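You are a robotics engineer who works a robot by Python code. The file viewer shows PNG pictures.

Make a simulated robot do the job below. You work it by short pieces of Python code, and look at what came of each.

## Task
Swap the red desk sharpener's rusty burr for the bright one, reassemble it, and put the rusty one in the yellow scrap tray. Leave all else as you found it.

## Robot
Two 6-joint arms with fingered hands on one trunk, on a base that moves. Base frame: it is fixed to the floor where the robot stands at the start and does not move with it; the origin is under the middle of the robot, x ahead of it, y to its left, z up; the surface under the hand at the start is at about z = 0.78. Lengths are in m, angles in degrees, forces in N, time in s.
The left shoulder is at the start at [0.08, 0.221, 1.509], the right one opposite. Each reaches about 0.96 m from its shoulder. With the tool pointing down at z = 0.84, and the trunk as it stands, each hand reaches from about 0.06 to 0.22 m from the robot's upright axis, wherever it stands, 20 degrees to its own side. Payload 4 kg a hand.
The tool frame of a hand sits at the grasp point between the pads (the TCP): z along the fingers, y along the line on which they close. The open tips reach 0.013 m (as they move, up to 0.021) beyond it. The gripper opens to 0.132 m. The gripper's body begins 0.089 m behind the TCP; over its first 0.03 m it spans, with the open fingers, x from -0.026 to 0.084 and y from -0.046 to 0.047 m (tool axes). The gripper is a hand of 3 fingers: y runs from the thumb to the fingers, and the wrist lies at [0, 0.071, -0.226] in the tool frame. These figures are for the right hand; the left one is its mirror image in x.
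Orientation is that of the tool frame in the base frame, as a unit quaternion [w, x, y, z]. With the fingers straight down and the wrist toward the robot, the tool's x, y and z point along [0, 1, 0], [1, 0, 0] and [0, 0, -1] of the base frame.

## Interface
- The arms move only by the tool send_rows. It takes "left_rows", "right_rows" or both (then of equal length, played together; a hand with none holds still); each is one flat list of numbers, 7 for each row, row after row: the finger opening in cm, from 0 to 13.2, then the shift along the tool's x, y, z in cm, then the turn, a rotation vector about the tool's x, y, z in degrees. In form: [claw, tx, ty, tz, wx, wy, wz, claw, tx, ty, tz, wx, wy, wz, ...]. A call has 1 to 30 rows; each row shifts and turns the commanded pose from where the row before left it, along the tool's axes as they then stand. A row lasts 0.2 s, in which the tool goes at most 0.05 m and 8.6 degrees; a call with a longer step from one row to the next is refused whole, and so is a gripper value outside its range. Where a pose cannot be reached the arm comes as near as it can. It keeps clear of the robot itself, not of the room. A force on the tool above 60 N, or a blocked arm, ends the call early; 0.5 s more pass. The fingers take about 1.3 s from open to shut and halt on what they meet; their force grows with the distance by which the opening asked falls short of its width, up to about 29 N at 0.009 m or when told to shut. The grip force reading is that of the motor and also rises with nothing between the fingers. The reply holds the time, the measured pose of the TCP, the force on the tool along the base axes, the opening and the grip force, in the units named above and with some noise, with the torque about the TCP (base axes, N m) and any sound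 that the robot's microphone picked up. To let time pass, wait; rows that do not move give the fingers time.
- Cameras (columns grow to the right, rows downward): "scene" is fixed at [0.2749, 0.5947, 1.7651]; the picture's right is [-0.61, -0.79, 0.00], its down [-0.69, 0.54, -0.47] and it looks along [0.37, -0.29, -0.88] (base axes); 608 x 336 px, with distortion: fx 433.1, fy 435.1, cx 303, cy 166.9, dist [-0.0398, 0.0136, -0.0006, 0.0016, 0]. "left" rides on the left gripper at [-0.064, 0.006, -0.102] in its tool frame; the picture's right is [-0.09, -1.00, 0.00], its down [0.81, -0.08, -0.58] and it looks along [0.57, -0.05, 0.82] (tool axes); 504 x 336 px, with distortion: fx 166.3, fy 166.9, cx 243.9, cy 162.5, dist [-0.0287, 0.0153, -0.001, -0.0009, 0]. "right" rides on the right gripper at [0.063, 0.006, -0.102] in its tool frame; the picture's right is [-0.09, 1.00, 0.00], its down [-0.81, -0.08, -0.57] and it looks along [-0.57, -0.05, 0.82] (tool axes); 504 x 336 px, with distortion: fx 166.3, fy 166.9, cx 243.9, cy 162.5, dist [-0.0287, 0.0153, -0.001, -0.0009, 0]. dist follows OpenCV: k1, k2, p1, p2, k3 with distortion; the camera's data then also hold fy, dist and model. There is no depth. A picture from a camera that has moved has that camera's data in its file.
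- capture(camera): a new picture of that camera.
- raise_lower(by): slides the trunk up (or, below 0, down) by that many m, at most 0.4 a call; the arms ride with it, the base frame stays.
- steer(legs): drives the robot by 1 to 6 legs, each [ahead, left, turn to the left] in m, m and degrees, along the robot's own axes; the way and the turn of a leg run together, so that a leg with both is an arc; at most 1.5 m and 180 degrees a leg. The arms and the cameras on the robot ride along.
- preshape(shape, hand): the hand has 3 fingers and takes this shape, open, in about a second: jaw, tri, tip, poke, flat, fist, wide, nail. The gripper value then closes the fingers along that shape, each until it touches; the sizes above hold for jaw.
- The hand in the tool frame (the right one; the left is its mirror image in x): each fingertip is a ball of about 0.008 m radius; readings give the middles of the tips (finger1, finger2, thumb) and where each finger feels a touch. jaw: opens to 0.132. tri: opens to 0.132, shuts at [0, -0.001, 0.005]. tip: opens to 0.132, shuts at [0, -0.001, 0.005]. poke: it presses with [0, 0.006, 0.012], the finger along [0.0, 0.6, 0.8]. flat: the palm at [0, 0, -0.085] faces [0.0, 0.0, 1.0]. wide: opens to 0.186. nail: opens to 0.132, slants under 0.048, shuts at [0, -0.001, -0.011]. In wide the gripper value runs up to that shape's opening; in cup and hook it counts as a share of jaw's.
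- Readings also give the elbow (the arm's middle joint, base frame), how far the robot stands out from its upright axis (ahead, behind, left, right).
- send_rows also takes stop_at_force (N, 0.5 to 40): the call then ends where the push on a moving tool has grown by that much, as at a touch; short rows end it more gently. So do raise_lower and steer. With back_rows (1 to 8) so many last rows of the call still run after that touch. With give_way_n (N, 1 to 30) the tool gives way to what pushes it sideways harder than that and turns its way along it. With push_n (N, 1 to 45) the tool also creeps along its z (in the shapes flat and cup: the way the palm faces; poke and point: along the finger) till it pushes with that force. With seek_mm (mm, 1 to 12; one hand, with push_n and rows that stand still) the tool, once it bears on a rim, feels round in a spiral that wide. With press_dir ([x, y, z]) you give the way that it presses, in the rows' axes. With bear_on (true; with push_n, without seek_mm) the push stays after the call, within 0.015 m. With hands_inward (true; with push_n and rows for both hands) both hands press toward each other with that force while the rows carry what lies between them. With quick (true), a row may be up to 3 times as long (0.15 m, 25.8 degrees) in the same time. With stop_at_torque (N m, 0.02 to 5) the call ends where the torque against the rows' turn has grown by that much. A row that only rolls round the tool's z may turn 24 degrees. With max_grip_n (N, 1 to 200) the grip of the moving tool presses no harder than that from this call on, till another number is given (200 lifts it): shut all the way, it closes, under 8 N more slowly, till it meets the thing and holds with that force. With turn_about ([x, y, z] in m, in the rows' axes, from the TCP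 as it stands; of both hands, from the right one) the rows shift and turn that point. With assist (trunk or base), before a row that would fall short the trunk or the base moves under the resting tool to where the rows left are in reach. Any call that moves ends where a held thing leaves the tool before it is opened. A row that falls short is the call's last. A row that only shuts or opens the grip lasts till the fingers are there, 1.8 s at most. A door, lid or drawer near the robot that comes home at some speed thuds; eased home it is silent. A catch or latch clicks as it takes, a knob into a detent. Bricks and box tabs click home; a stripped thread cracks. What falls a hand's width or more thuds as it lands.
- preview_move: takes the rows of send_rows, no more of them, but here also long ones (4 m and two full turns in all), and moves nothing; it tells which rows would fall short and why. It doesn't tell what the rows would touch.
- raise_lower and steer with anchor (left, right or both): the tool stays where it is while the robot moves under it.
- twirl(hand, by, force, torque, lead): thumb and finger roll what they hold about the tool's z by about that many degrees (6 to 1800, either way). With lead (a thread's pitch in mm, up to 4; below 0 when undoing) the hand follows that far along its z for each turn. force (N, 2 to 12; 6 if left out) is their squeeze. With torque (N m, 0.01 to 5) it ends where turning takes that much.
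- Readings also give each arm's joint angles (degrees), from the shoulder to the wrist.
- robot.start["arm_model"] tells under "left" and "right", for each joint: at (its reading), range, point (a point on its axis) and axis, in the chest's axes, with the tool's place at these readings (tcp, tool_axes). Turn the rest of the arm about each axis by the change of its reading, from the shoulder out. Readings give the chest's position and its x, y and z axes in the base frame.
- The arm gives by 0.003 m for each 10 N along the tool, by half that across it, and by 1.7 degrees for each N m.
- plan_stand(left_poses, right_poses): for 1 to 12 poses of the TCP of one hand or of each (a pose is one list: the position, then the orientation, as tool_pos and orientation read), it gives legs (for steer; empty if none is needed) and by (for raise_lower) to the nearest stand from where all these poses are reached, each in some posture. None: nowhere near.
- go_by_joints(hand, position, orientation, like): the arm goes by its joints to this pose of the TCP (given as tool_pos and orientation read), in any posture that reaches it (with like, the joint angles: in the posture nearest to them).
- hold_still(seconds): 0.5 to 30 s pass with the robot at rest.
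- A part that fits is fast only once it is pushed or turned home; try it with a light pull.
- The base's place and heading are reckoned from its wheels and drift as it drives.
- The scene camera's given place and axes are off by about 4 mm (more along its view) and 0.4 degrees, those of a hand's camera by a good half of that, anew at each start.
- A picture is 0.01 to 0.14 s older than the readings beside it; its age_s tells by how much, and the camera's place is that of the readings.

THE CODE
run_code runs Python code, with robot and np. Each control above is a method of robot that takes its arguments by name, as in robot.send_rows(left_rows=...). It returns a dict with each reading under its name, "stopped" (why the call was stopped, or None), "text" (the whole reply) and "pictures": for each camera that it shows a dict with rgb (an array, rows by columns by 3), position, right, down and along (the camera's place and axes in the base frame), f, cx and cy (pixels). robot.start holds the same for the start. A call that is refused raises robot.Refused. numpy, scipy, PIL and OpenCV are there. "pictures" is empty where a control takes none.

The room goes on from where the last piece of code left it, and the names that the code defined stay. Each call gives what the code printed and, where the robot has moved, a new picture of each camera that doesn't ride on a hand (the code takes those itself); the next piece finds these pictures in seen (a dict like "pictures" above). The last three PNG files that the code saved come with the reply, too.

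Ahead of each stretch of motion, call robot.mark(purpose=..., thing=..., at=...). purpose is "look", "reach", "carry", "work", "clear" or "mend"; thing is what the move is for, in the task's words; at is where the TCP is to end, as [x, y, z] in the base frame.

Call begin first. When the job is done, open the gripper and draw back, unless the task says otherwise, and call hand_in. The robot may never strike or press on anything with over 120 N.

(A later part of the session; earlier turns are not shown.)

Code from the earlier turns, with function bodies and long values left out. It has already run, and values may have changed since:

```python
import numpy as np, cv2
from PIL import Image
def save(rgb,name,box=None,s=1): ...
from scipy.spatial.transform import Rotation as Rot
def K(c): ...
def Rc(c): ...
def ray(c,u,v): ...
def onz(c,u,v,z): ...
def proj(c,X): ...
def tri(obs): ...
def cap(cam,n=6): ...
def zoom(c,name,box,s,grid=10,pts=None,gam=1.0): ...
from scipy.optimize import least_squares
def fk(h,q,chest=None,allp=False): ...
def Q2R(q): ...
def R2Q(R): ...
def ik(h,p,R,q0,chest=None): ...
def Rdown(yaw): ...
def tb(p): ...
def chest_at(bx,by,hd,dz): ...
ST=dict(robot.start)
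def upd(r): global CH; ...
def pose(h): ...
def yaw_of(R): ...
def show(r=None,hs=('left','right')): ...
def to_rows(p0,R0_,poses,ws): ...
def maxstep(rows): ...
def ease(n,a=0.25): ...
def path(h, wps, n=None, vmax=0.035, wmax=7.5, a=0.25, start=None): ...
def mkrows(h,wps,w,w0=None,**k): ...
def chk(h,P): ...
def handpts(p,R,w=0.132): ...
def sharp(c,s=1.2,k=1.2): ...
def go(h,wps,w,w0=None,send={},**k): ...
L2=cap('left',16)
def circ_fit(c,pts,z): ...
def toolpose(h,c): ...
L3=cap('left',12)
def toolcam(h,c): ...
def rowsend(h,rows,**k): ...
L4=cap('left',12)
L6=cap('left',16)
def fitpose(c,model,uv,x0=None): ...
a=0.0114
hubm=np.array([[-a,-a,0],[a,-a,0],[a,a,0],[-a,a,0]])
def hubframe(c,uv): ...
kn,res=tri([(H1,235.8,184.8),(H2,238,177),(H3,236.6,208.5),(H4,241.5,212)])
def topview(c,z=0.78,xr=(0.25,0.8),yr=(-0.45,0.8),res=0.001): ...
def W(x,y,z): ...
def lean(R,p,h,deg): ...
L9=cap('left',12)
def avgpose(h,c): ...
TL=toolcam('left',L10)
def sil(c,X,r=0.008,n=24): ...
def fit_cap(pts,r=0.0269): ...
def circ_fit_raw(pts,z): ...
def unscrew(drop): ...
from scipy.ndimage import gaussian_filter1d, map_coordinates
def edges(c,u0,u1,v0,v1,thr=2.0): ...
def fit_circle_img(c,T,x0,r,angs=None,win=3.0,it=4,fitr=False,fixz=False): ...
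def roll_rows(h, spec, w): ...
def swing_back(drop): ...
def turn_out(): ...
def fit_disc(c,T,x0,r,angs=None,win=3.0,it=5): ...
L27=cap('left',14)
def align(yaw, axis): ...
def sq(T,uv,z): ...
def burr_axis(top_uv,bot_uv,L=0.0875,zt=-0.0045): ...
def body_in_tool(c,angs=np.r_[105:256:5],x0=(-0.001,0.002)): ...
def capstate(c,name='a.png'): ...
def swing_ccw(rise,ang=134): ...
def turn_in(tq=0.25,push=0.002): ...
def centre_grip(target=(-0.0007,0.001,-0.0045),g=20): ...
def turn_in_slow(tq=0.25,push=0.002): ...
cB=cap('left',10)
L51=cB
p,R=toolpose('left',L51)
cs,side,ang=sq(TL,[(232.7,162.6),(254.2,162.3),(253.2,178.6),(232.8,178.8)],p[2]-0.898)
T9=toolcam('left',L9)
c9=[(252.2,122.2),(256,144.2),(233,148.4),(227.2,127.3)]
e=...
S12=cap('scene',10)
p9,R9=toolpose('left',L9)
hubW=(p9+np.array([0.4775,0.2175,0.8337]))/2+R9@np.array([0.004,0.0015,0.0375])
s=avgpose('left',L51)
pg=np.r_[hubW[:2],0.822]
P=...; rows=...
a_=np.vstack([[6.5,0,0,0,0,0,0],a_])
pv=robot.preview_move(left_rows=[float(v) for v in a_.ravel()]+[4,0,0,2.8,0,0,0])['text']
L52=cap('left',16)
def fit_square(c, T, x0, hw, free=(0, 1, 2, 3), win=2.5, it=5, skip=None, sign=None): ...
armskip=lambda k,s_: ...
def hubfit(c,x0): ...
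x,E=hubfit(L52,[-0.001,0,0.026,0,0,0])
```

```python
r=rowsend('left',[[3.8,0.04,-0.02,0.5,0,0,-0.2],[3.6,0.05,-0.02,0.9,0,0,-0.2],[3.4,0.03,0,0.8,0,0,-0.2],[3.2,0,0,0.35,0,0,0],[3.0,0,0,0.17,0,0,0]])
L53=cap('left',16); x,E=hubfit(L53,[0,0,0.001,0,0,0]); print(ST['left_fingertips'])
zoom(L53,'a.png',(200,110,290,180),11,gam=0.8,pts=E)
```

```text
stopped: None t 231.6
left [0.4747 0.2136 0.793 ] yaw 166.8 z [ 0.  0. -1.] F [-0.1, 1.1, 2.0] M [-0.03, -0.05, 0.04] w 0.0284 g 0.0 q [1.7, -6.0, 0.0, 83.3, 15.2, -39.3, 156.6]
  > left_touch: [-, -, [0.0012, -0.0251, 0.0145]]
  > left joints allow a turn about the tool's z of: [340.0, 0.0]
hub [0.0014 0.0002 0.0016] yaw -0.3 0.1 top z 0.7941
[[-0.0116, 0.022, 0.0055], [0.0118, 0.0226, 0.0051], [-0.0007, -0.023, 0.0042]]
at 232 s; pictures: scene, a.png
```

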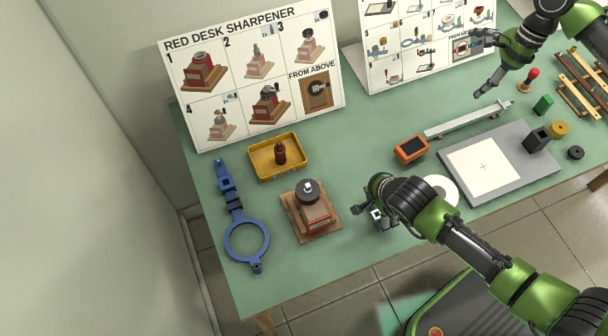

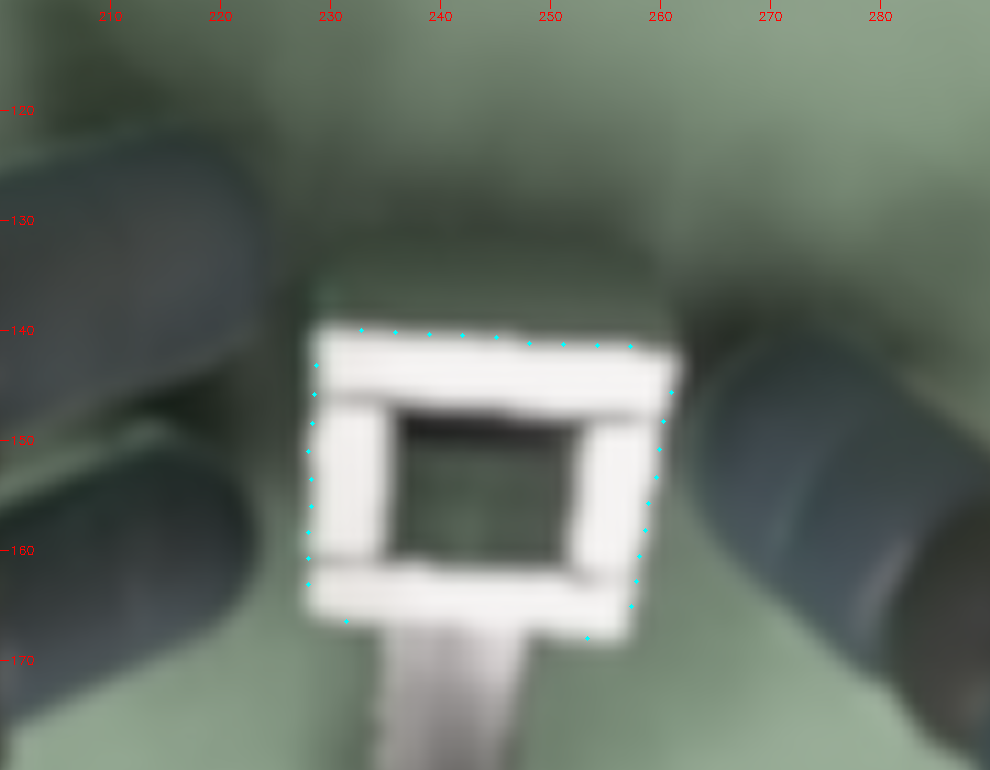

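```python
r=rowsend('left',[[2.8,0.11,0,-0.14,0,0,0],[2.7,0,0,0,0,0,0],[0,0,0,0,0,0,0],[0,0,0,0,0,0,0],[0,0,0,0,0,0,0]],max_grip_n=10)
L54=cap('left',16); x,E=hubfit(L54,[0,0,0.002,0,0,0]); print(ST['left_fingertips'])
zoom(L54,'a.png',(200,110,290,180),11,gam=0.8,pts=E)
```

```text
stopped: None t 233.0
left [0.4752 0.2127 0.7945] yaw 166.8 z [-0.002 -0.001 -1.   ] F [0.0, 0.4, 0.5] M [0.03, 0.0, 0.02] w 0.0232 g 10.0 q [1.4, -6.0, 0.0, 83.5, 15.0, -39.3, 156.9]
  > left_mean force: [0.0, -0.22, -0.07]
  > left_touch: [[-0.0113, 0.012, 0.0043], [0.0111, 0.0119, 0.0042], [0.0002, -0.0106, 0.003]]
  > right_mean force: [-0.19, -0.23, 0.09]
  > left joints allow a turn about the tool's z of: [340.0, 0.0]
hub [0.0003 0.0011 0.0013] yaw -0.0 0.1 top z 0.7946
[[-0.0118, 0.0174, 0.0038], [0.0118, 0.0177, 0.0043], [0.0, -0.0174, 0.0029]]
at 233 s; pictures: scene, a.png
```

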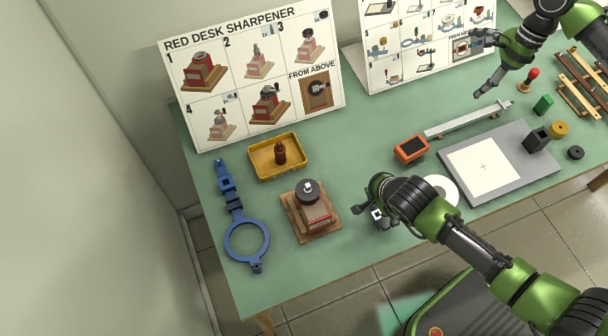

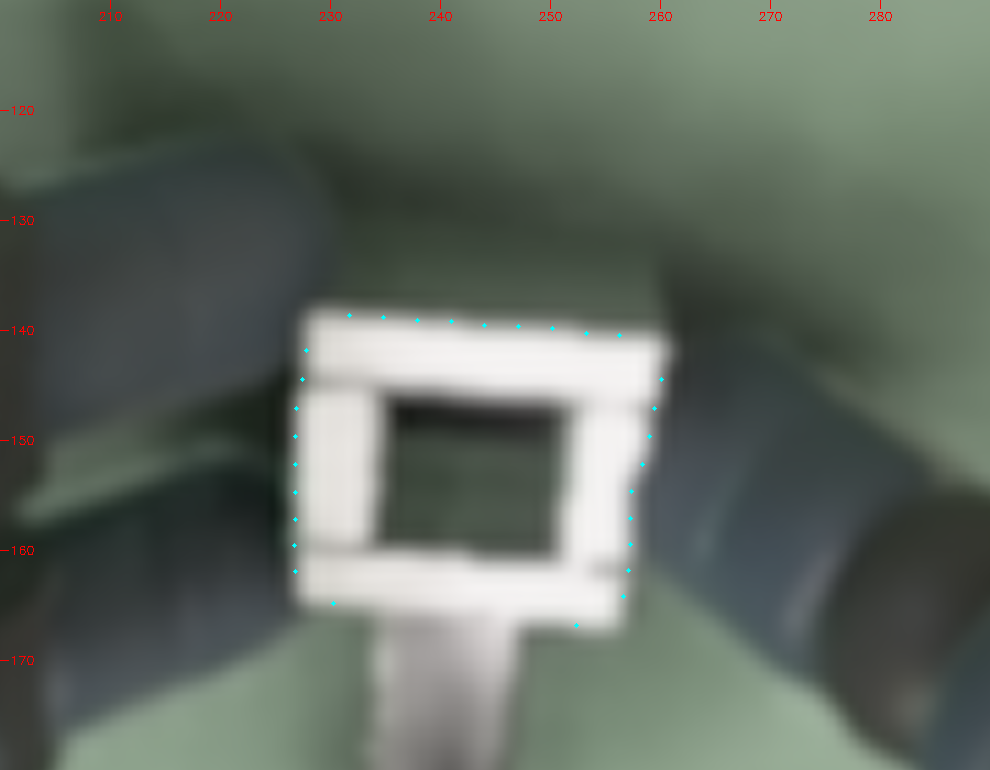

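```python
robot.mark(purpose='carry',thing="sharpener's crank",at=[0.598,0.328,0.922])
r=rowsend('left',[[0,0,0,-0.3,0,0,0],[0,0,0,-0.8,0,0,0],[0,0,0,-1.2,0,0,0],[0,0,0,-0.7,0,0,0]])
L55=cap('left',16); x,E=hubfit(L55,[0,0.001,0.002,0,0,0]); print(ST['left_fingertips'])
ims=[zoom(k,None,(210,115,275,230),8,gam=0.8) for k in (L54,L55)]
Image.fromarray(np.hstack(ims)).save('a.png')
```

```text
stopped: None t 234.3
left [0.4724 0.2123 0.8248] yaw 166.8 z [-0.002 -0.001 -1.   ] F [-0.2, -0.1, -0.4] M [0.03, -0.04, -0.01] w 0.0232 g 9.8 q [1.4, -7.6, 0.0, 90.3, 13.5, -44.4, 159.0]
  > left_touch: [[-0.0116, 0.0119, 0.0041], [0.0114, 0.0122, 0.0033], [-0.0001, -0.0111, 0.0032]]
  > left joints allow a turn about the tool's z of: [140.0, 0.0]
hub [0.001  0.001  0.0026] yaw 0.6 0.19 top z 0.8225
[[-0.0124, 0.0181, 0.0056], [0.0118, 0.0177, 0.0043], [0.0, -0.0174, 0.0029]]
at 234 s; pictures: scene, a.png
```

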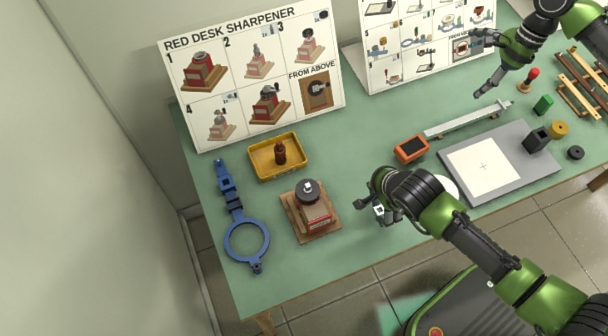

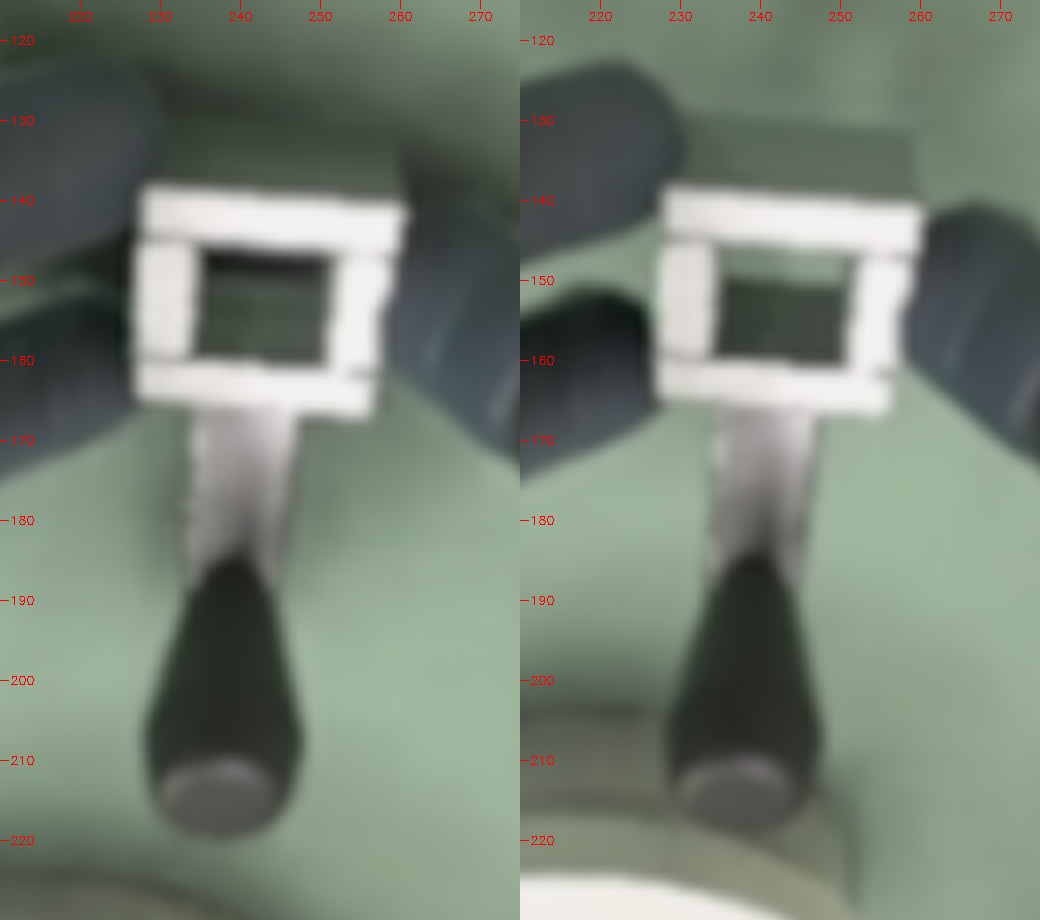

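```python
Rk=Rdown(166.8); ph=np.array([0.5985,0.328,0.935])-Rk@np.array([0.0,0.001,0])
s=avgpose('left',L55)
rows,P=mkrows('left',[(W(0.412,0.355,0.895),166.8),(W(0.462,0.44,0.938),166.8),(ph,166.8)],0,vmax=0.028,start=s)
pv=robot.preview_move(left_rows=rows)['text']; print(pv,maxstep(rows)); assert 'fall short' not in pv
r=upd(robot.send_rows(left_rows=rows)); show(r,('left',))
L56=cap('left',20); x,E=hubfit(L56,[0,0.001,0.002,0,0,0])
xc,Ec,e=fit_circle_img(L56,TL,[0,0.001,0.057],0.0269,angs=np.r_[100:300:5],win=3.5); print('cap',xc,e,toolpose('left',L56)[0])
zoom(L56,'a.png',(210,85,280,170),13,gam=0.7,pts=list(E)+list(Ec))
```

```text
every row is in reach
left fingertips at the last pose, as now bent (base frame): [[0.584, 0.345, 0.931], [0.579, 0.322, 0.932], [0.616, 0.326, 0.933]] (11, np.float64(3.08), np.float64(0.04))
stopped: None t 236.9
left [0.6    0.3302 0.9348] yaw 167.1 z [ 0.003  0.002 -1.   ] F [-0.8, -0.9, -0.3] M [0.02, -0.01, -0.03] w 0.0232 g 10.0 q [15.6, 12.9, 0.0, 85.0, 20.1, -62.6, 147.8]
  > left_touch: [[-0.0108, 0.0119, 0.0036], [0.011, 0.0121, 0.0039], [0.0, -0.0119, 0.0031]]
  > left joints allow a turn about the tool's z of: [100.0, -20.0]
hub [0.0011 0.0009 0.0028] yaw 0.8 0.19 top z 0.9325
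cap [0.0003 0.0034 0.0516 0.0269] 0.20469414854084525 [0.6    0.33   0.9353]
at 237 s; pictures: scene, a.png
```

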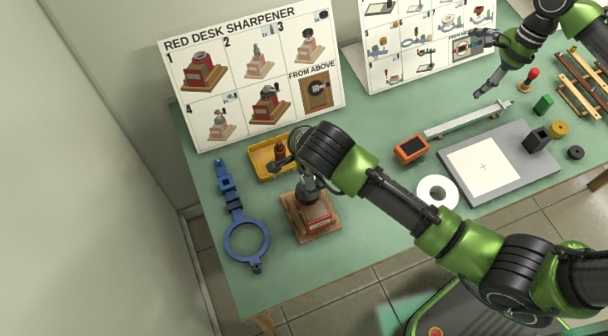

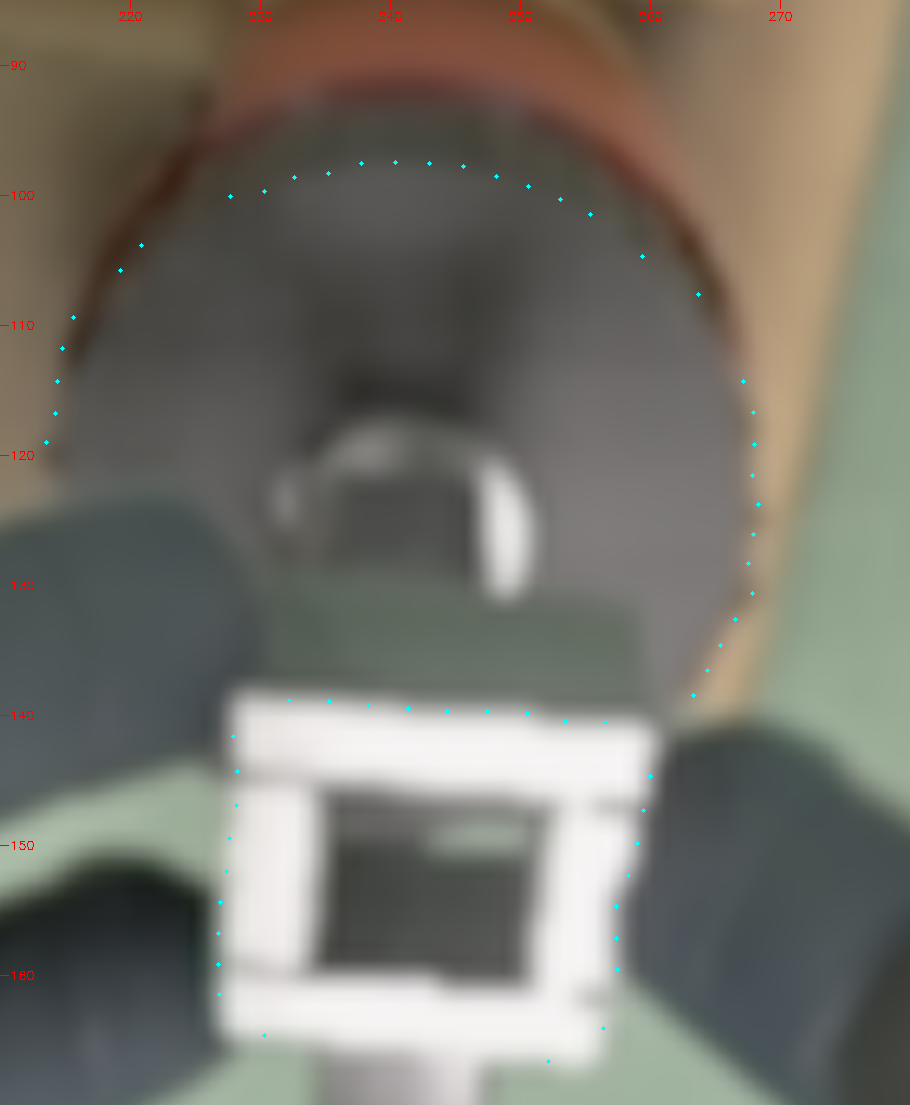

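```python
an=np.r_[np.arange(150,215,4),np.arange(255,290,4),np.arange(85,110,4)]
res={}
for n,c,zt in [('L2',L2,0.9334),('L6',L6,0.9333),('L56',L56,0.9351)]:
    xc,Ec,e=fit_circle_img(c,TL,[0.001 if n!='L2' else -0.001,0.002,zt-0.878],0.0272,angs=an,fixz=True,win=3.0)
    xb,Eb,eb=fit_circle_img(c,TL,[xc[0],xc[1],zt-0.859],0.0297,angs=np.r_[120:241:5],fixz=True,win=2.0)
    print(n,xc[:3],round(e,2),xb[:3],round(eb,2))
print([onz(TL,u,v,0.9351-0.8785) for u,v in [(246.7,121),(234.8,120.5)]])
print(circ_fit(TL,[(232,122.5),(236,118.3),(241.5,117),(247,119.3),(250.5,124),(251,128)],0.9351-0.8785))
for n,c in [('L2',L2),('L56',L56)]:
    print(n,[(float(a_),b_) for a_,b_ in edges(c,238,245,70,128,4)])
ims=[zoom(sharp(k),None,(205,70,280,160),8,gam=0.6) for k in (L2,L56)]
Image.fromarray(np.hstack(ims)).save('a.png')
```

```text
L2 [-0.002   0.002   0.0554] 0.1 [-0.0013  0.0018  0.0744] 0.11
L6 [-0.0011 -0.0001  0.0553] 0.3 [-0.0004 -0.0001  0.0743] 0.1
L56 [0.002  0.0029 0.0571] 0.12 [0.0028 0.0028 0.0761] 0.11
[array([-0.0034, -0.0023,  0.0566]), array([-0.0028,  0.0095,  0.0566])]
(array([0.0034, 0.0029]), np.float64(0.0101), np.float64(0.0002))
L2 [(72.5, 5), (76.5, 15), (81.3, 10), (86.9, 15), (93.5, 27), (103.5, 8), (107.5, 14), (112.7, 7), (115.2, 6), (118.7, 141), (124.3, 144)]
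L56 [(76.9, 5), (79.6, 8), (82.5, 7), (84.7, 10), (90.8, 20), (97.5, 14), (103.8, 7), (113.8, 8), (117.5, 34), (121.4, 26)]
at 237 s; pictures: a.png
```

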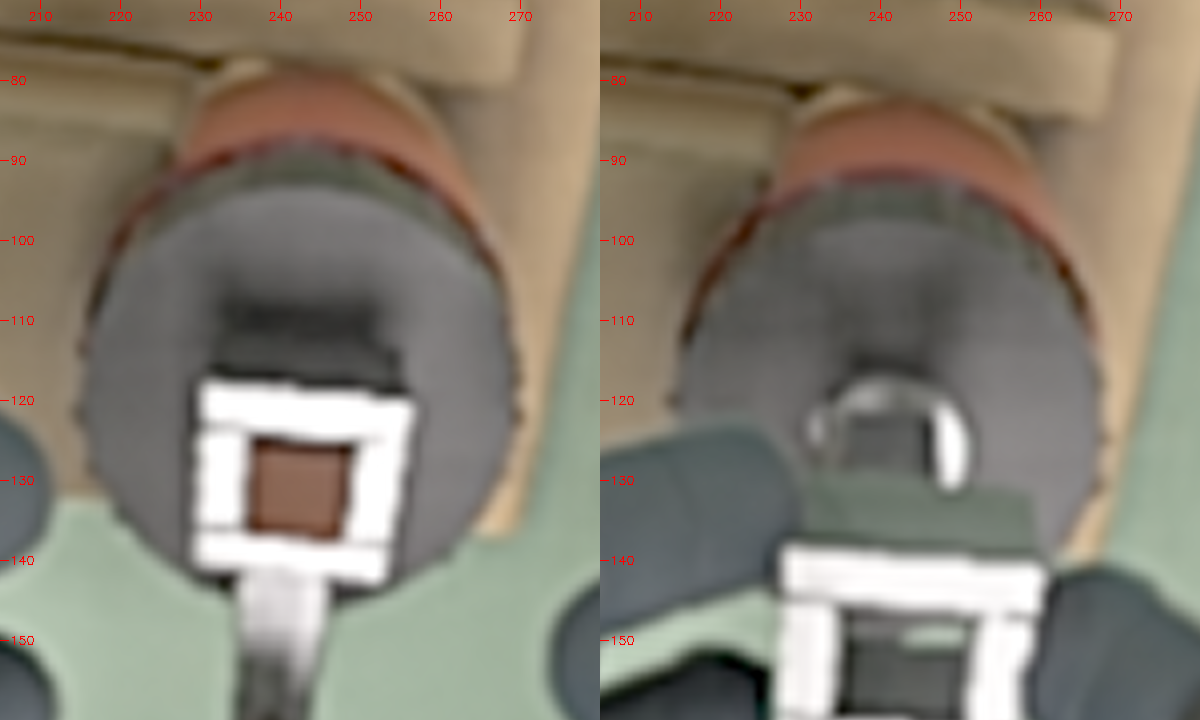

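```python
robot.mark(purpose='work',thing="sharpener's crank onto the bright burr",at=[0.597,0.328,0.896])
r=rowsend('left',[[0,0.12,0.07,0.4,0,0,0],[0,0.14,0.08,0.7,0,0,0],[0,0.08,0.04,0.6,0,0,0],[0,0,0,0.3,0,0,0]])
L57=cap('left',20); zt=(toolpose('left',L57)[0][2]+pose('left')[0][2]+0.9151)/3; print(zt)
xc,Ec,e=fit_circle_img(L57,TL,[-0.001,0.001,zt-0.878],0.0272,angs=an,fixz=True,win=3.0)
xb,Eb,eb=fit_circle_img(L57,TL,[xc[0],xc[1],zt-0.859],0.0297,angs=np.r_[120:241:5],fixz=True,win=2.0); print(xc[:3],e,xb[:3],eb)
x,E=hubfit(L57,[0,0.001,0.002,0,0,0])
zoom(L57,'a.png',(210,85,280,170),13,gam=0.7,pts=list(Ec))
```

```text
stopped: None t 238.3
left [0.5959 0.3273 0.9164] yaw 167.2 z [ 0.003  0.002 -1.   ] F [0.1, 0.3, -1.5] M [0.01, -0.03, 0.03] w 0.0229 g 9.4 q [15.3, 12.1, 0.0, 82.9, 20.4, -59.8, 147.0]
  > left_touch: [[-0.0106, 0.0123, 0.0041], [0.0114, 0.0115, 0.0041], [-0.0008, -0.0116, 0.003]]
  > left joints allow a turn about the tool's z of: [110.0, -20.0]
0.9163431539210954
[-0.0022 -0.0001  0.0383] 0.20071958250781463 [-0.0013  0.      0.0573] 0.14617453647057432
hub [0.0009 0.0011 0.0024] yaw 0.9 0.19 top z 0.9151
at 238 s; pictures: scene, a.png
```

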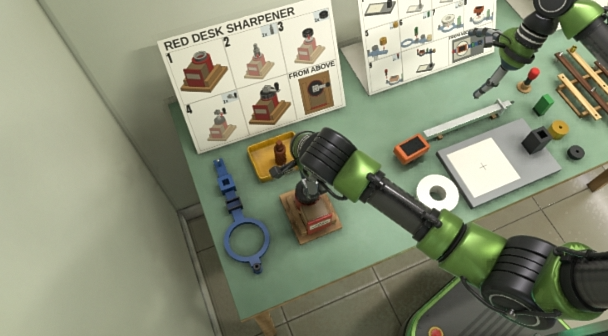

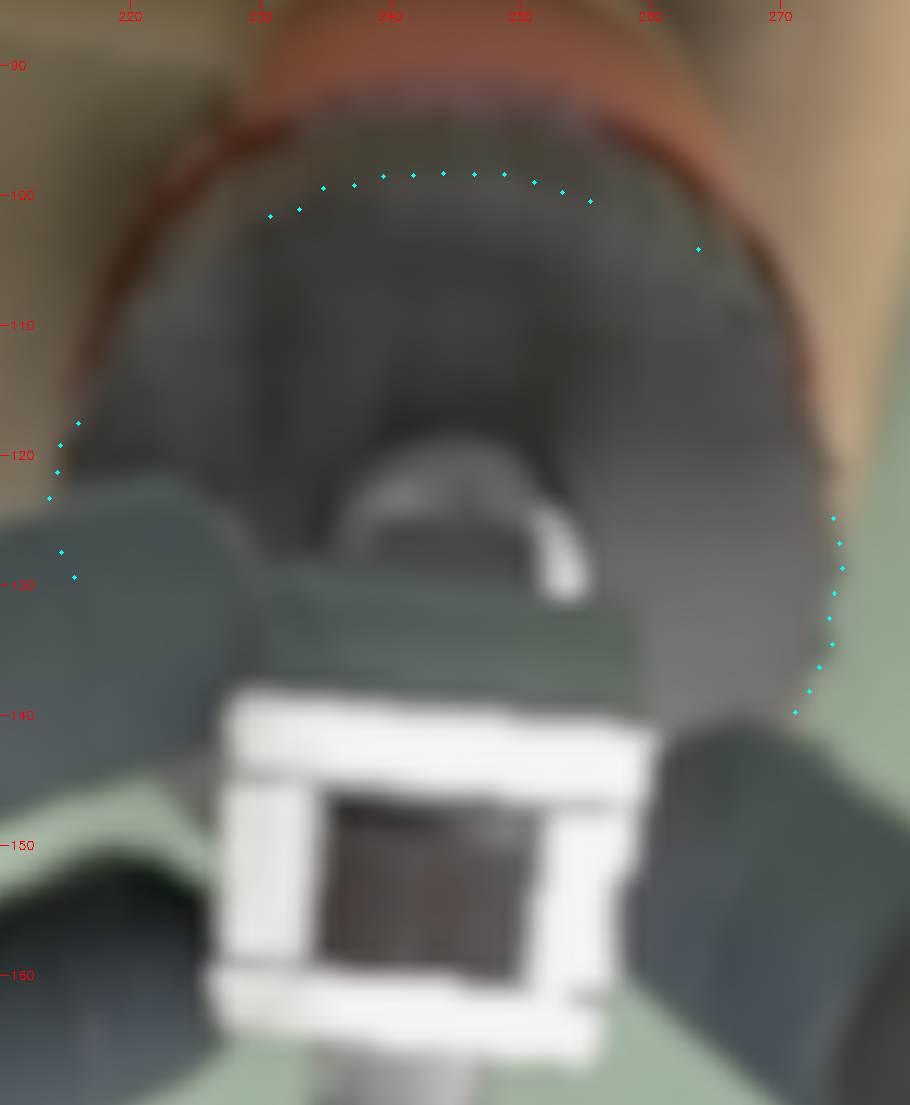

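```python
r=rowsend('left',[[0,-0.04,-0.08,0.1,0,0,0]]+[[0,0,0,0.15,0,0,0]]*5+[[0,0,0,0.25,0,0,0]]*4+[[0,0,0,0.15,0,0,0]]*5,stop_at_force=3)
L58=cap('left',16); zt=(toolpose('left',L58)[0][2]+pose('left')[0][2])/2; print(zt)
x,E=hubfit(L58,[0,0.001,0.002,0,0,0])
xc,Ec,e=fit_circle_img(L58,TL,[-0.001,0.001,zt-0.878],0.0272,angs=an,fixz=True,win=3.0); print(xc)
zoom(L58,'a.png',(205,85,285,225),8,gam=0.7)
```

```text
stopped: stopped in row 15 (left hand): the force on the tool changed by as much as was asked; the commanded pose now lies on the row's line, as far along as the tool got t 241.8
left [0.5978 0.327  0.8955] yaw 167.2 z [ 0.005  0.004 -1.   ] F [1.7, 0.5, 0.0] M [0.01, 0.02, 0.01] w 0.023 g 9.6 q [15.1, 12.5, 0.0, 78.8, 21.1, -56.3, 145.6]
  > left_touch: [[-0.0105, 0.0117, 0.0039], [0.011, 0.0118, 0.0045], [0.0005, -0.0105, 0.0028]]
  > left joints allow a turn about the tool's z of: [330.0, -20.0]
  > stopped in row 15 (left hand): the force on the tool changed by as much as was asked; the commanded pose now lies on the row's line, as far along as the tool got
0.8950488259250511
hub [0.0002 0.0012 0.0011] yaw 0.3 0.13 top z 0.8934
[-0.0026  0.0015  0.017   0.0272]
at 242 s; pictures: scene, a.png
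```

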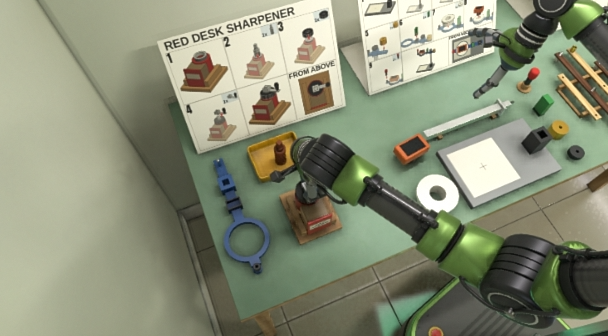

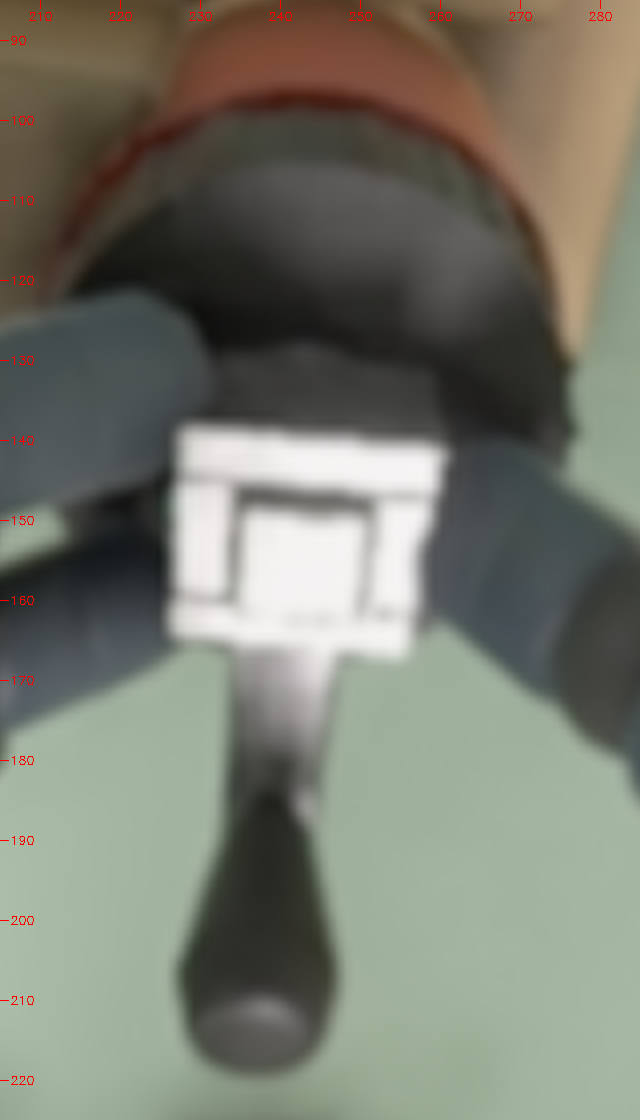

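```python
r=rowsend('left',[[0,0,0,0,0,0,0]]+[[0,0,0,0.12,0,0,0]]*4+[[0,0,0,0,0,0,0]]*3,stop_at_force=14,max_grip_n=14)
L59=cap('left',16); zt=(toolpose('left',L59)[0][2]+pose('left')[0][2])/2; print(zt)
x,E=hubfit(L59,[0,0.001,0.002,0,0,0])
ims=[zoom(sharp(k),None,(215,95,272,178),8,gam=0.9) for k in (L4,L58,L59)]
Image.fromarray(np.hstack(ims)).save('a.png')
for n,c in [('L4',L4),('L58',L58),('L59',L59)]:
    print(n,[(float(a_),b_) for a_,b_ in edges(c,240,247,95,172,4)])
```

```text
stopped: None t 243.6
left [0.5971 0.3268 0.8943] yaw 167.2 z [ 0.009  0.005 -1.   ] F [0.8, -0.6, 4.5] M [0.01, 0.01, -0.04] w 0.0227 g 13.9 q [15.2, 12.6, 0.0, 78.4, 21.2, -55.9, 145.4]
  > left_mean force: [0.18, 0.21, 5.41]
  > left_touch: [[-0.0107, 0.0123, 0.004], [0.0108, 0.0122, 0.0042], [-0.0001, -0.0108, 0.0029]]
  > right_mean force: [0.43, -0.01, -0.09]
  > left joints allow a turn about the tool's z of: [330.0, -20.0]
0.8942505249603006
hub [-0.0001  0.0009  0.0005] yaw 0.5 0.11 top z 0.8937
L4 [(100.2, 27), (102.5, 12), (110.2, 13), (120.6, 10), (126.1, 5), (133.6, 11), (136.5, 6), (140.0, 7), (144.1, 126), (146.8, 12), (150.7, 123), (152.9, 34), (164.1, 5), (166.2, 95), (169.6, 36)]
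L58 [(96.1, 34), (98.7, 17), (105.5, 15), (110.4, 4), (115.8, 6), (119.3, 7), (128.1, 18), (139.5, 127), (145.9, 121), (149.2, 104), (161.4, 20), (163.5, 18), (165.7, 39)]
L59 [(96.6, 32), (99.0, 18), (106.0, 14), (110.8, 4), (117.5, 6), (119.4, 7), (122.4, 4), (128.6, 14), (134.8, 4), (136.3, 5), (139.6, 129), (146.0, 123), (149.6, 105), (161.4, 8), (163.6, 8), (166.5, 26)]
at 244 s; pictures: scene, a.png
```

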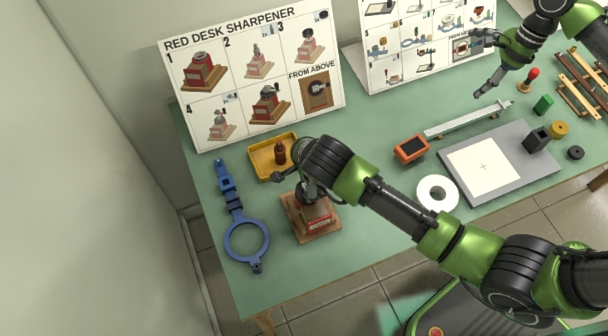

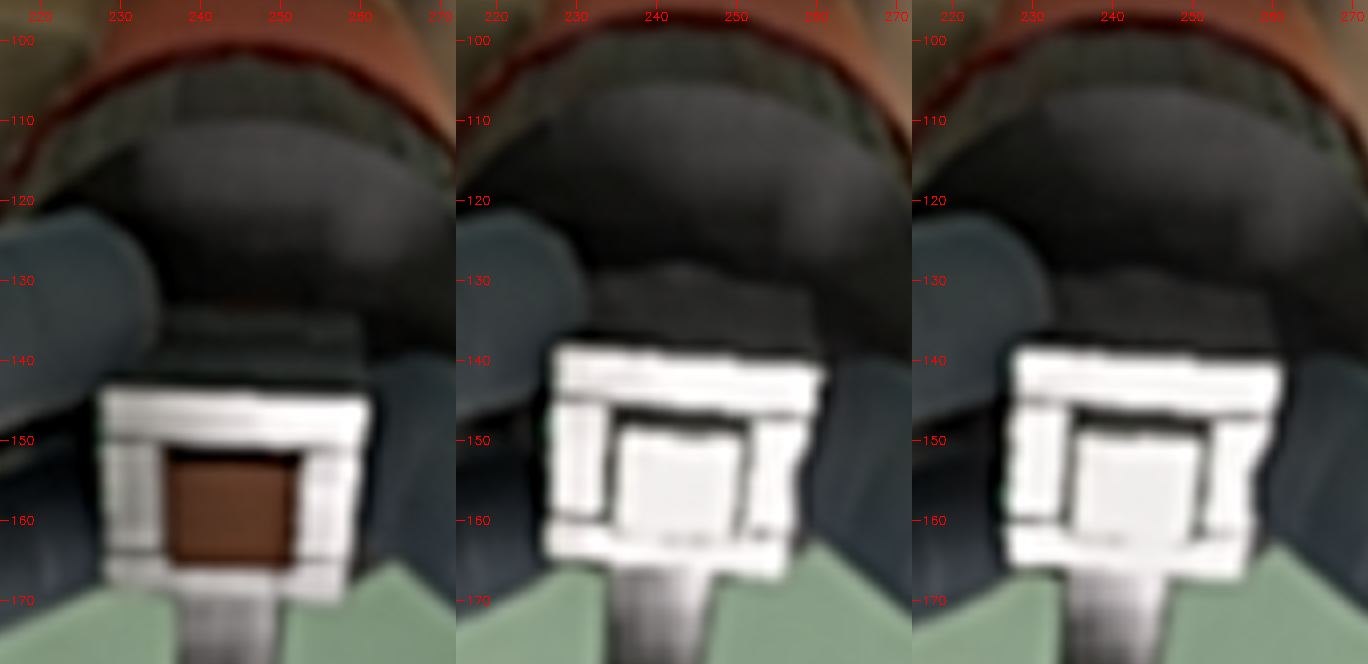

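```python
r=rowsend('left',[[0,0,0,0.1,0,0,0]]*4+[[0,0,0,0,0,0,0]]*3,stop_at_force=12,max_grip_n=16)
print(r['text'][-400:])
L60=cap('left',12); x,E=hubfit(L60,[0,0.001,0.002,0,0,0]); print([(float(a_),b_) for a_,b_ in edges(L60,240,247,95,172,10)])
ims=[zoom(sharp(k),None,(215,95,272,178),8,gam=0.9) for k in (L59,L60)]
Image.fromarray(np.hstack(ims)).save('a.png')
```

```text
stopped: None t 245.2
left [0.5986 0.3279 0.8919] yaw 167.2 z [ 0.006  0.005 -1.   ] F [-1.2, -0.7, 11.6] M [0.01, 0.04, -0.03] w 0.0232 g 16.0 q [15.2, 13.0, 0.0, 77.4, 21.4, -55.4, 145.2]
  > left_mean force: [-1.58, -0.81, 12.12]
  > left_touch: [[-0.0107, 0.0111, 0.0041], [0.0109, 0.0131, 0.0046], [-0.0003, -0.0107, 0.0017]]
  > right_mean force: [-0.16, -0.12, 0.23]
  > left joints allow a turn about the tool's z of: [330.0, -20.0]
angles: [-0.8, 7.8, 0.0, 96.1, 22.2, -106.1, 34.2]
right_elbow: [0.1669, -0.219, 1.1446]
left joints allow a turn about the tool's z of: [330.0, -20.0]
trunk travel left (down, up): [-0.762, 0.078]
robot x, y, heading: [-0.0033, -0.0022, 0.1]
stands out: [0.662, 0.29, 0.417, 0.294]
chest position: [0.0009, -0.0005, 1.5094]
chest axes: [[1.0, 0.0, -0.001], [0.0, 1.0, 0.0004], [0.001, -0.0004, 1.0]]
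hub [-0.      0.0017 -0.0017] yaw -0.1 0.1 top z 0.8939
[(98.4, 23), (107.9, 11), (137.1, 12), (141.0, 145), (147.8, 138), (151.3, 109), (164.2, 10), (168.0, 25)]
at 245 s; pictures: scene, a.png
```

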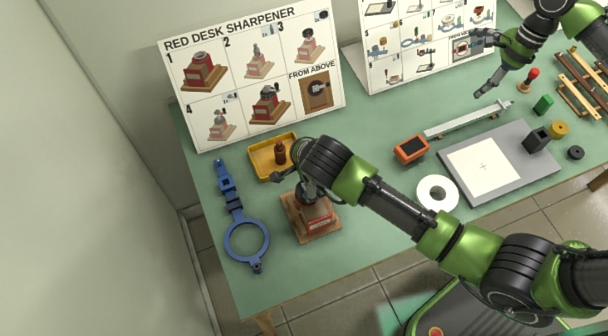

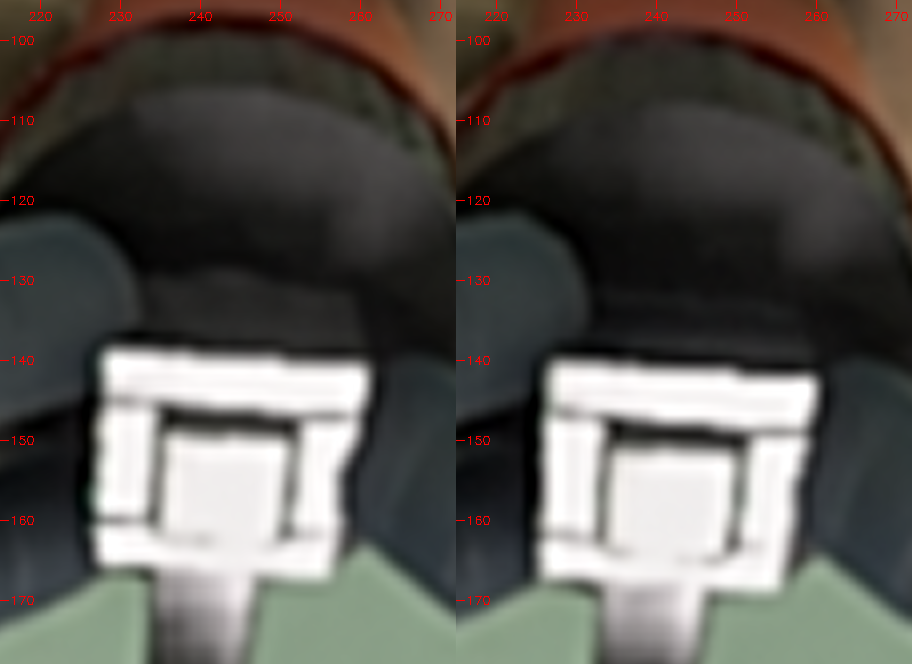

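```python
r=rowsend('left',[[0,0,0,-0.25,0,0,0]]*2+[[0,0,0,-0.1,0,0,0]]+[[0,0,0,0,0,0,0]]*2)
r=rowsend('left',[[0,0,0,-0.1,0,0,0]]*3+[[0,0,0,0,0,0,0]]*3,stop_at_force=4)
L61=cap('left',12); x,E=hubfit(L61,[0,0.001,0.002,0,0,0]); print([(float(a_),b_) for a_,b_ in edges(L61,240,247,95,172,10)])
ims=[zoom(sharp(k),None,(215,95,272,178),8,gam=0.9) for k in (L60,L61)]
Image.fromarray(np.hstack(ims)).save('a.png')
```

```text
stopped: None t 246.3
left [0.5986 0.3275 0.8932] yaw 167.2 z [ 0.003  0.002 -1.   ] F [-0.1, -0.1, 2.2] M [0.02, 0.0, -0.02] w 0.0216 g 16.1 q [15.2, 12.7, 0.0, 78.2, 21.2, -56.0, 145.4]
  > left_mean force: [-0.84, 0.58, 2.3]
  > left_touch: [[-0.0104, 0.0122, 0.0043], [0.0108, 0.0116, 0.0059], [0.0004, -0.0106, 0.003]]
  > right_mean force: [-0.06, -0.26, -0.37]
  > left joints allow a turn about the tool's z of: [330.0, -20.0]
stopped: None t 247.9
left [0.5976 0.3273 0.8961] yaw 167.2 z [ 0.003  0.002 -1.   ] F [-1.3, 0.1, -0.6] M [0.01, 0.01, 0.03] w 0.0217 g 16.0 q [15.1, 12.7, 0.0, 78.7, 21.1, -56.3, 145.7]
  > left_mean force: [-0.74, 0.94, -0.76]
  > left_touch: [[-0.0105, 0.0116, 0.0042], [0.0104, 0.012, 0.0044], [0.0, -0.0108, 0.003]]
  > right_mean force: [0.0, 0.01, -0.05]
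  > left joints allow a turn about the tool's z of: [330.0, -20.0]
hub [0.0004 0.001  0.0003] yaw 0.5 0.1 top z 0.8943
[(96.0, 34), (98.6, 18), (105.4, 14), (128.1, 23), (140.3, 124), (146.6, 122), (148.8, 124), (167.3, 38)]
at 248 s; pictures: scene, a.png
```

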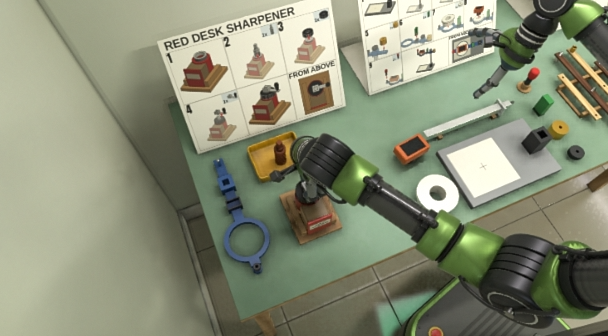

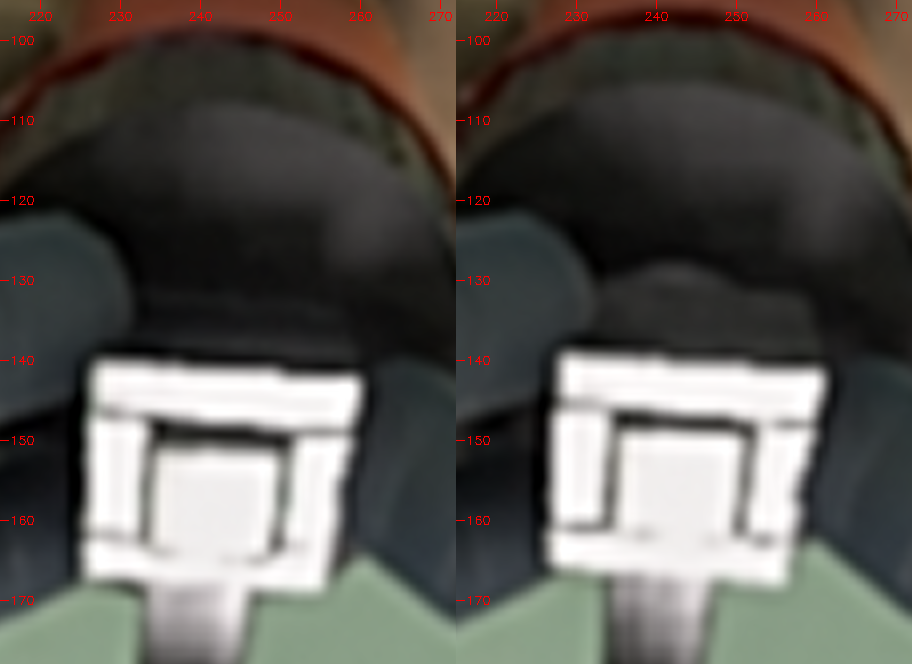

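```python
r=rowsend('left',[[0,0,0,-0.3,0,0,0],[0,0,0,-0.5,0,0,0],[0,0,0,-0.6,0,0,0],[0,0,0,-0.3,0,0,0]],max_grip_n=12)
L62=cap('left',12); x,E=hubfit(L62,[0,0.001,0.002,0,0,0]); zt=(toolpose('left',L62)[0][2]+pose('left')[0][2])/2
xc,Ec,e=fit_circle_img(L62,TL,[-0.001,0.001,zt-0.878],0.0272,angs=an,fixz=True,win=3.0); print(zt,xc)
zoom(L62,'a.png',(205,85,285,225),7,gam=0.7)
```

```text
stopped: None t 249.0
left [0.5963 0.3271 0.9105] yaw 167.2 z [ 0.005  0.004 -1.   ] F [1.1, -0.2, -0.5] M [0.01, -0.04, 0.0] w 0.022 g 12.7 q [15.2, 12.1, 0.0, 82.0, 20.5, -58.8, 146.7]
  > left_touch: [[-0.0105, 0.0108, 0.0048], [0.0123, 0.0116, 0.0059], [-0.0005, -0.0101, 0.0033]]
  > left joints allow a turn about the tool's z of: [120.0, -20.0]
hub [0.0005 0.0004 0.0007] yaw 0.9 0.16 top z 0.9100
0.9106182845907489 [-0.0029  0.0002  0.0326  0.0272]
at 249 s; pictures: scene, a.png
```

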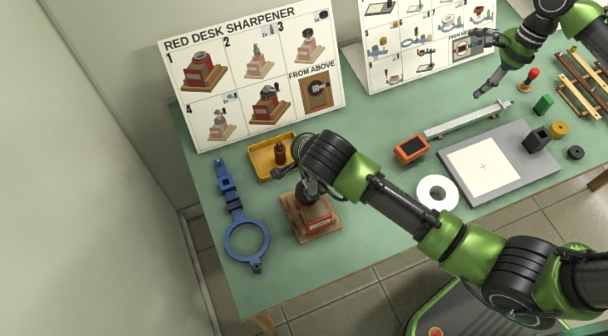

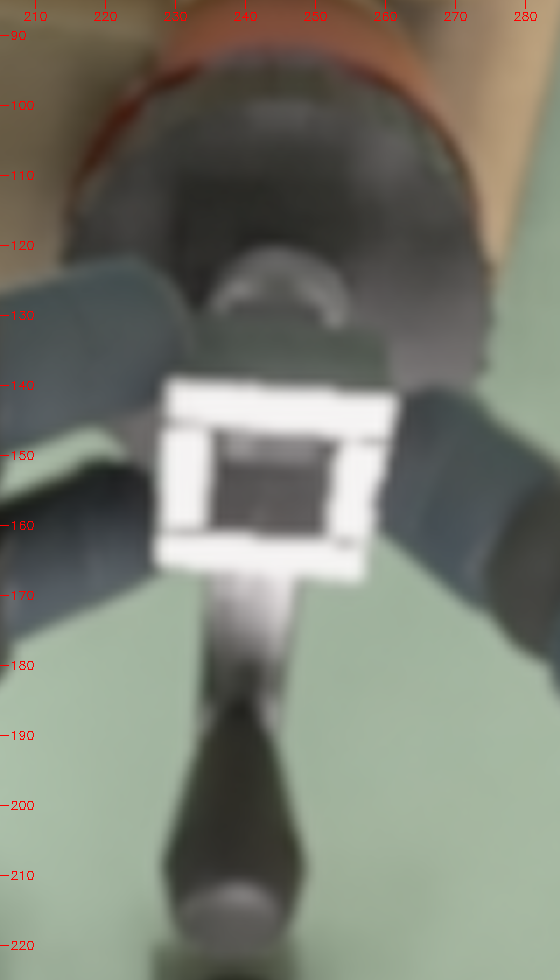

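```python
r=rowsend('left',[[0,0,0,0.15,0,0,0]]*2+[[0,0,0,0.3,0,0,0]]*3+[[0,0,0,0.15,0,0,0]]*7,stop_at_force=4)
if ST['left_tool_pos'][2]<0.8975:
    r=rowsend('left',[[0,0,0,0,0,0,0]]+[[0,0,0,0.2,0,0,0]]*5+[[0,0,0,0.1,0,0,0]]*4+[[0,0,0,0,0,0,0]]*3,stop_at_force=26,max_grip_n=24)
L63=cap('left',12); x,E=hubfit(L63,[0,0.001,-0.001,0,0,0]); print([(float(a_),b_) for a_,b_ in edges(L63,240,247,95,175,10)])
ims=[zoom(sharp(k),None,(215,95,272,178),8,gam=0.9) for k in (L60,L63)]
Image.fromarray(np.hstack(ims)).save('a.png')
```

```text
stopped: stopped in row 12 (left hand): the force on the tool changed by as much as was asked; the commanded pose now lies on the row's line, as far along as the tool got t 252.1
left [0.598  0.3261 0.8922] yaw 167.2 z [ 0.003  0.002 -1.   ] F [-0.8, 0.1, 1.1] M [0.03, 0.02, -0.03] w 0.0224 g 12.1 q [15.2, 12.6, 0.0, 78.3, 21.2, -56.0, 145.5]
  > left_touch: [[-0.0106, 0.0106, 0.0046], [0.0107, 0.0119, 0.0043], [0.0002, -0.0115, 0.0032]]
  > left joints allow a turn about the tool's z of: [330.0, -20.0]
  > stopped in row 12 (left hand): the force on the tool changed by as much as was asked; the commanded pose now lies on the row's line, as far along as the tool got
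stopped: None t 254.9
left [0.5998 0.3266 0.8907] yaw 167.1 z [ 0.005  0.007 -1.   ] F [-4.8, -0.2, 21.9] M [0.06, 0.24, 0.04] w 0.0237 g 23.7 q [15.1, 13.4, 0.0, 76.5, 21.2, -54.9, 145.2]
  > left_mean force: [-4.85, 0.18, 22.75]
  > left_touch: [[-0.0111, 0.0126, 0.0077], [0.0123, 0.0141, 0.0059], [-0.0007, -0.0102, 0.0016]]
  > right_mean force: [-0.1, 0.29, 0.07]
  > left joints allow a turn about the tool's z of: [330.0, -20.0]
hub [-0.0006  0.0019 -0.0042] yaw 1.0 0.1 top z 0.8940
[(97.9, 22), (107.7, 10), (142.0, 153), (148.8, 136), (152.1, 113), (165.2, 22), (166.8, 21), (169.4, 34)]
at 255 s; pictures: scene, a.png
```

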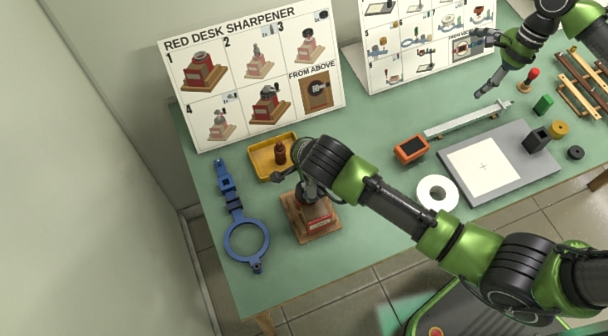

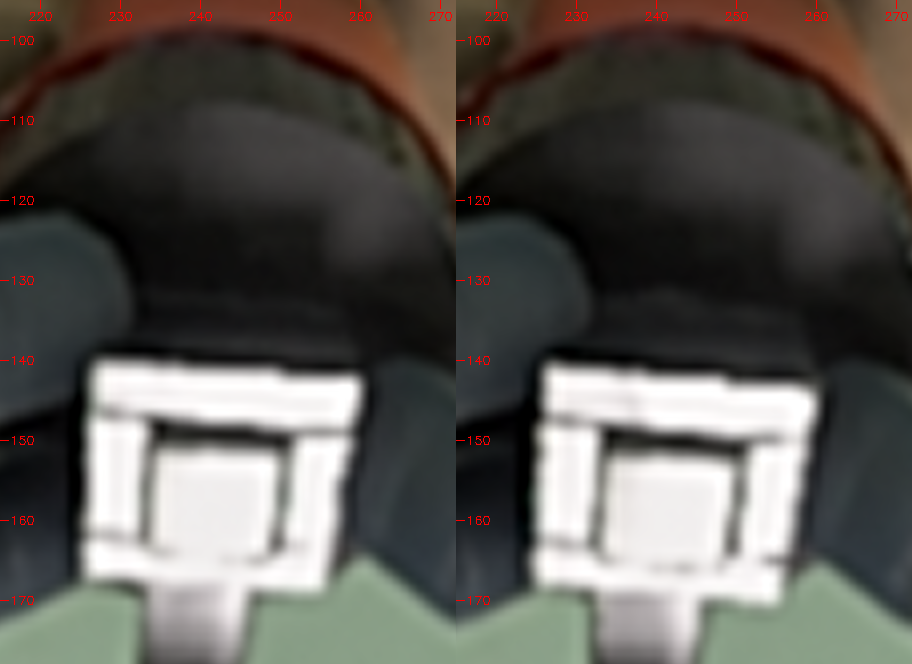

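```python
r=rowsend('left',[[0,0,0,-0.3,0,0,0]]*4+[[0,0,0,0,0,0,0]]*2,max_grip_n=16)
r=rowsend('left',[[0,0,0,-0.1,0,0,0]]*3+[[0,0,0,0,0,0,0]]*3,stop_at_force=5)
L64=cap('left',12); x,E=hubfit(L64,[0,0.001,-0.001,0,0,0]); print([(float(a_),b_) for a_,b_ in edges(L64,240,247,95,175,10)])
ims=[zoom(sharp(k),None,(215,95,272,178),8,gam=0.9) for k in (L63,L64)]
Image.fromarray(np.hstack(ims)).save('a.png')
```

```text
stopped: None t 256.2
left [0.5987 0.3268 0.8921] yaw 167.2 z [ 0.002  0.004 -1.   ] F [-0.1, 0.0, 1.8] M [0.03, 0.04, 0.03] w 0.0231 g 16.1 q [15.1, 12.7, 0.0, 78.0, 21.2, -55.7, 145.4]
  > left_mean force: [-0.03, 0.56, 3.48]
  > left_touch: [[-0.0108, 0.0123, 0.0042], [0.0109, 0.0116, 0.0044], [0.0, -0.0102, 0.0021]]
  > right_mean force: [0.58, 0.3, 0.12]
  > left joints allow a turn about the tool's z of: [330.0, -20.0]
stopped: None t 257.6
left [0.5981 0.3269 0.8938] yaw 167.2 z [ 0.003  0.002 -1.   ] F [-0.3, -1.5, 0.0] M [0.0, -0.01, -0.03] w 0.023 g 16.0 q [15.2, 12.7, 0.0, 78.5, 21.2, -56.1, 145.5]
  > left_mean force: [-0.01, -0.03, -0.55]
  > left_touch: [[-0.0099, 0.0121, 0.0039], [0.0109, 0.0125, 0.0038], [0.0005, -0.0109, 0.0019]]
  > right_mean force: [0.21, 0.23, -0.07]
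  > left joints allow a turn about the tool's z of: [330.0, -20.0]
hub [-0.0004  0.0017 -0.0024] yaw 0.8 0.09 top z 0.8958
[(97.2, 32), (99.7, 15), (106.6, 12), (129.5, 14), (141.0, 135), (147.5, 132), (149.8, 128), (168.1, 31), (172.6, 23)]
at 258 s; pictures: scene, a.png
```

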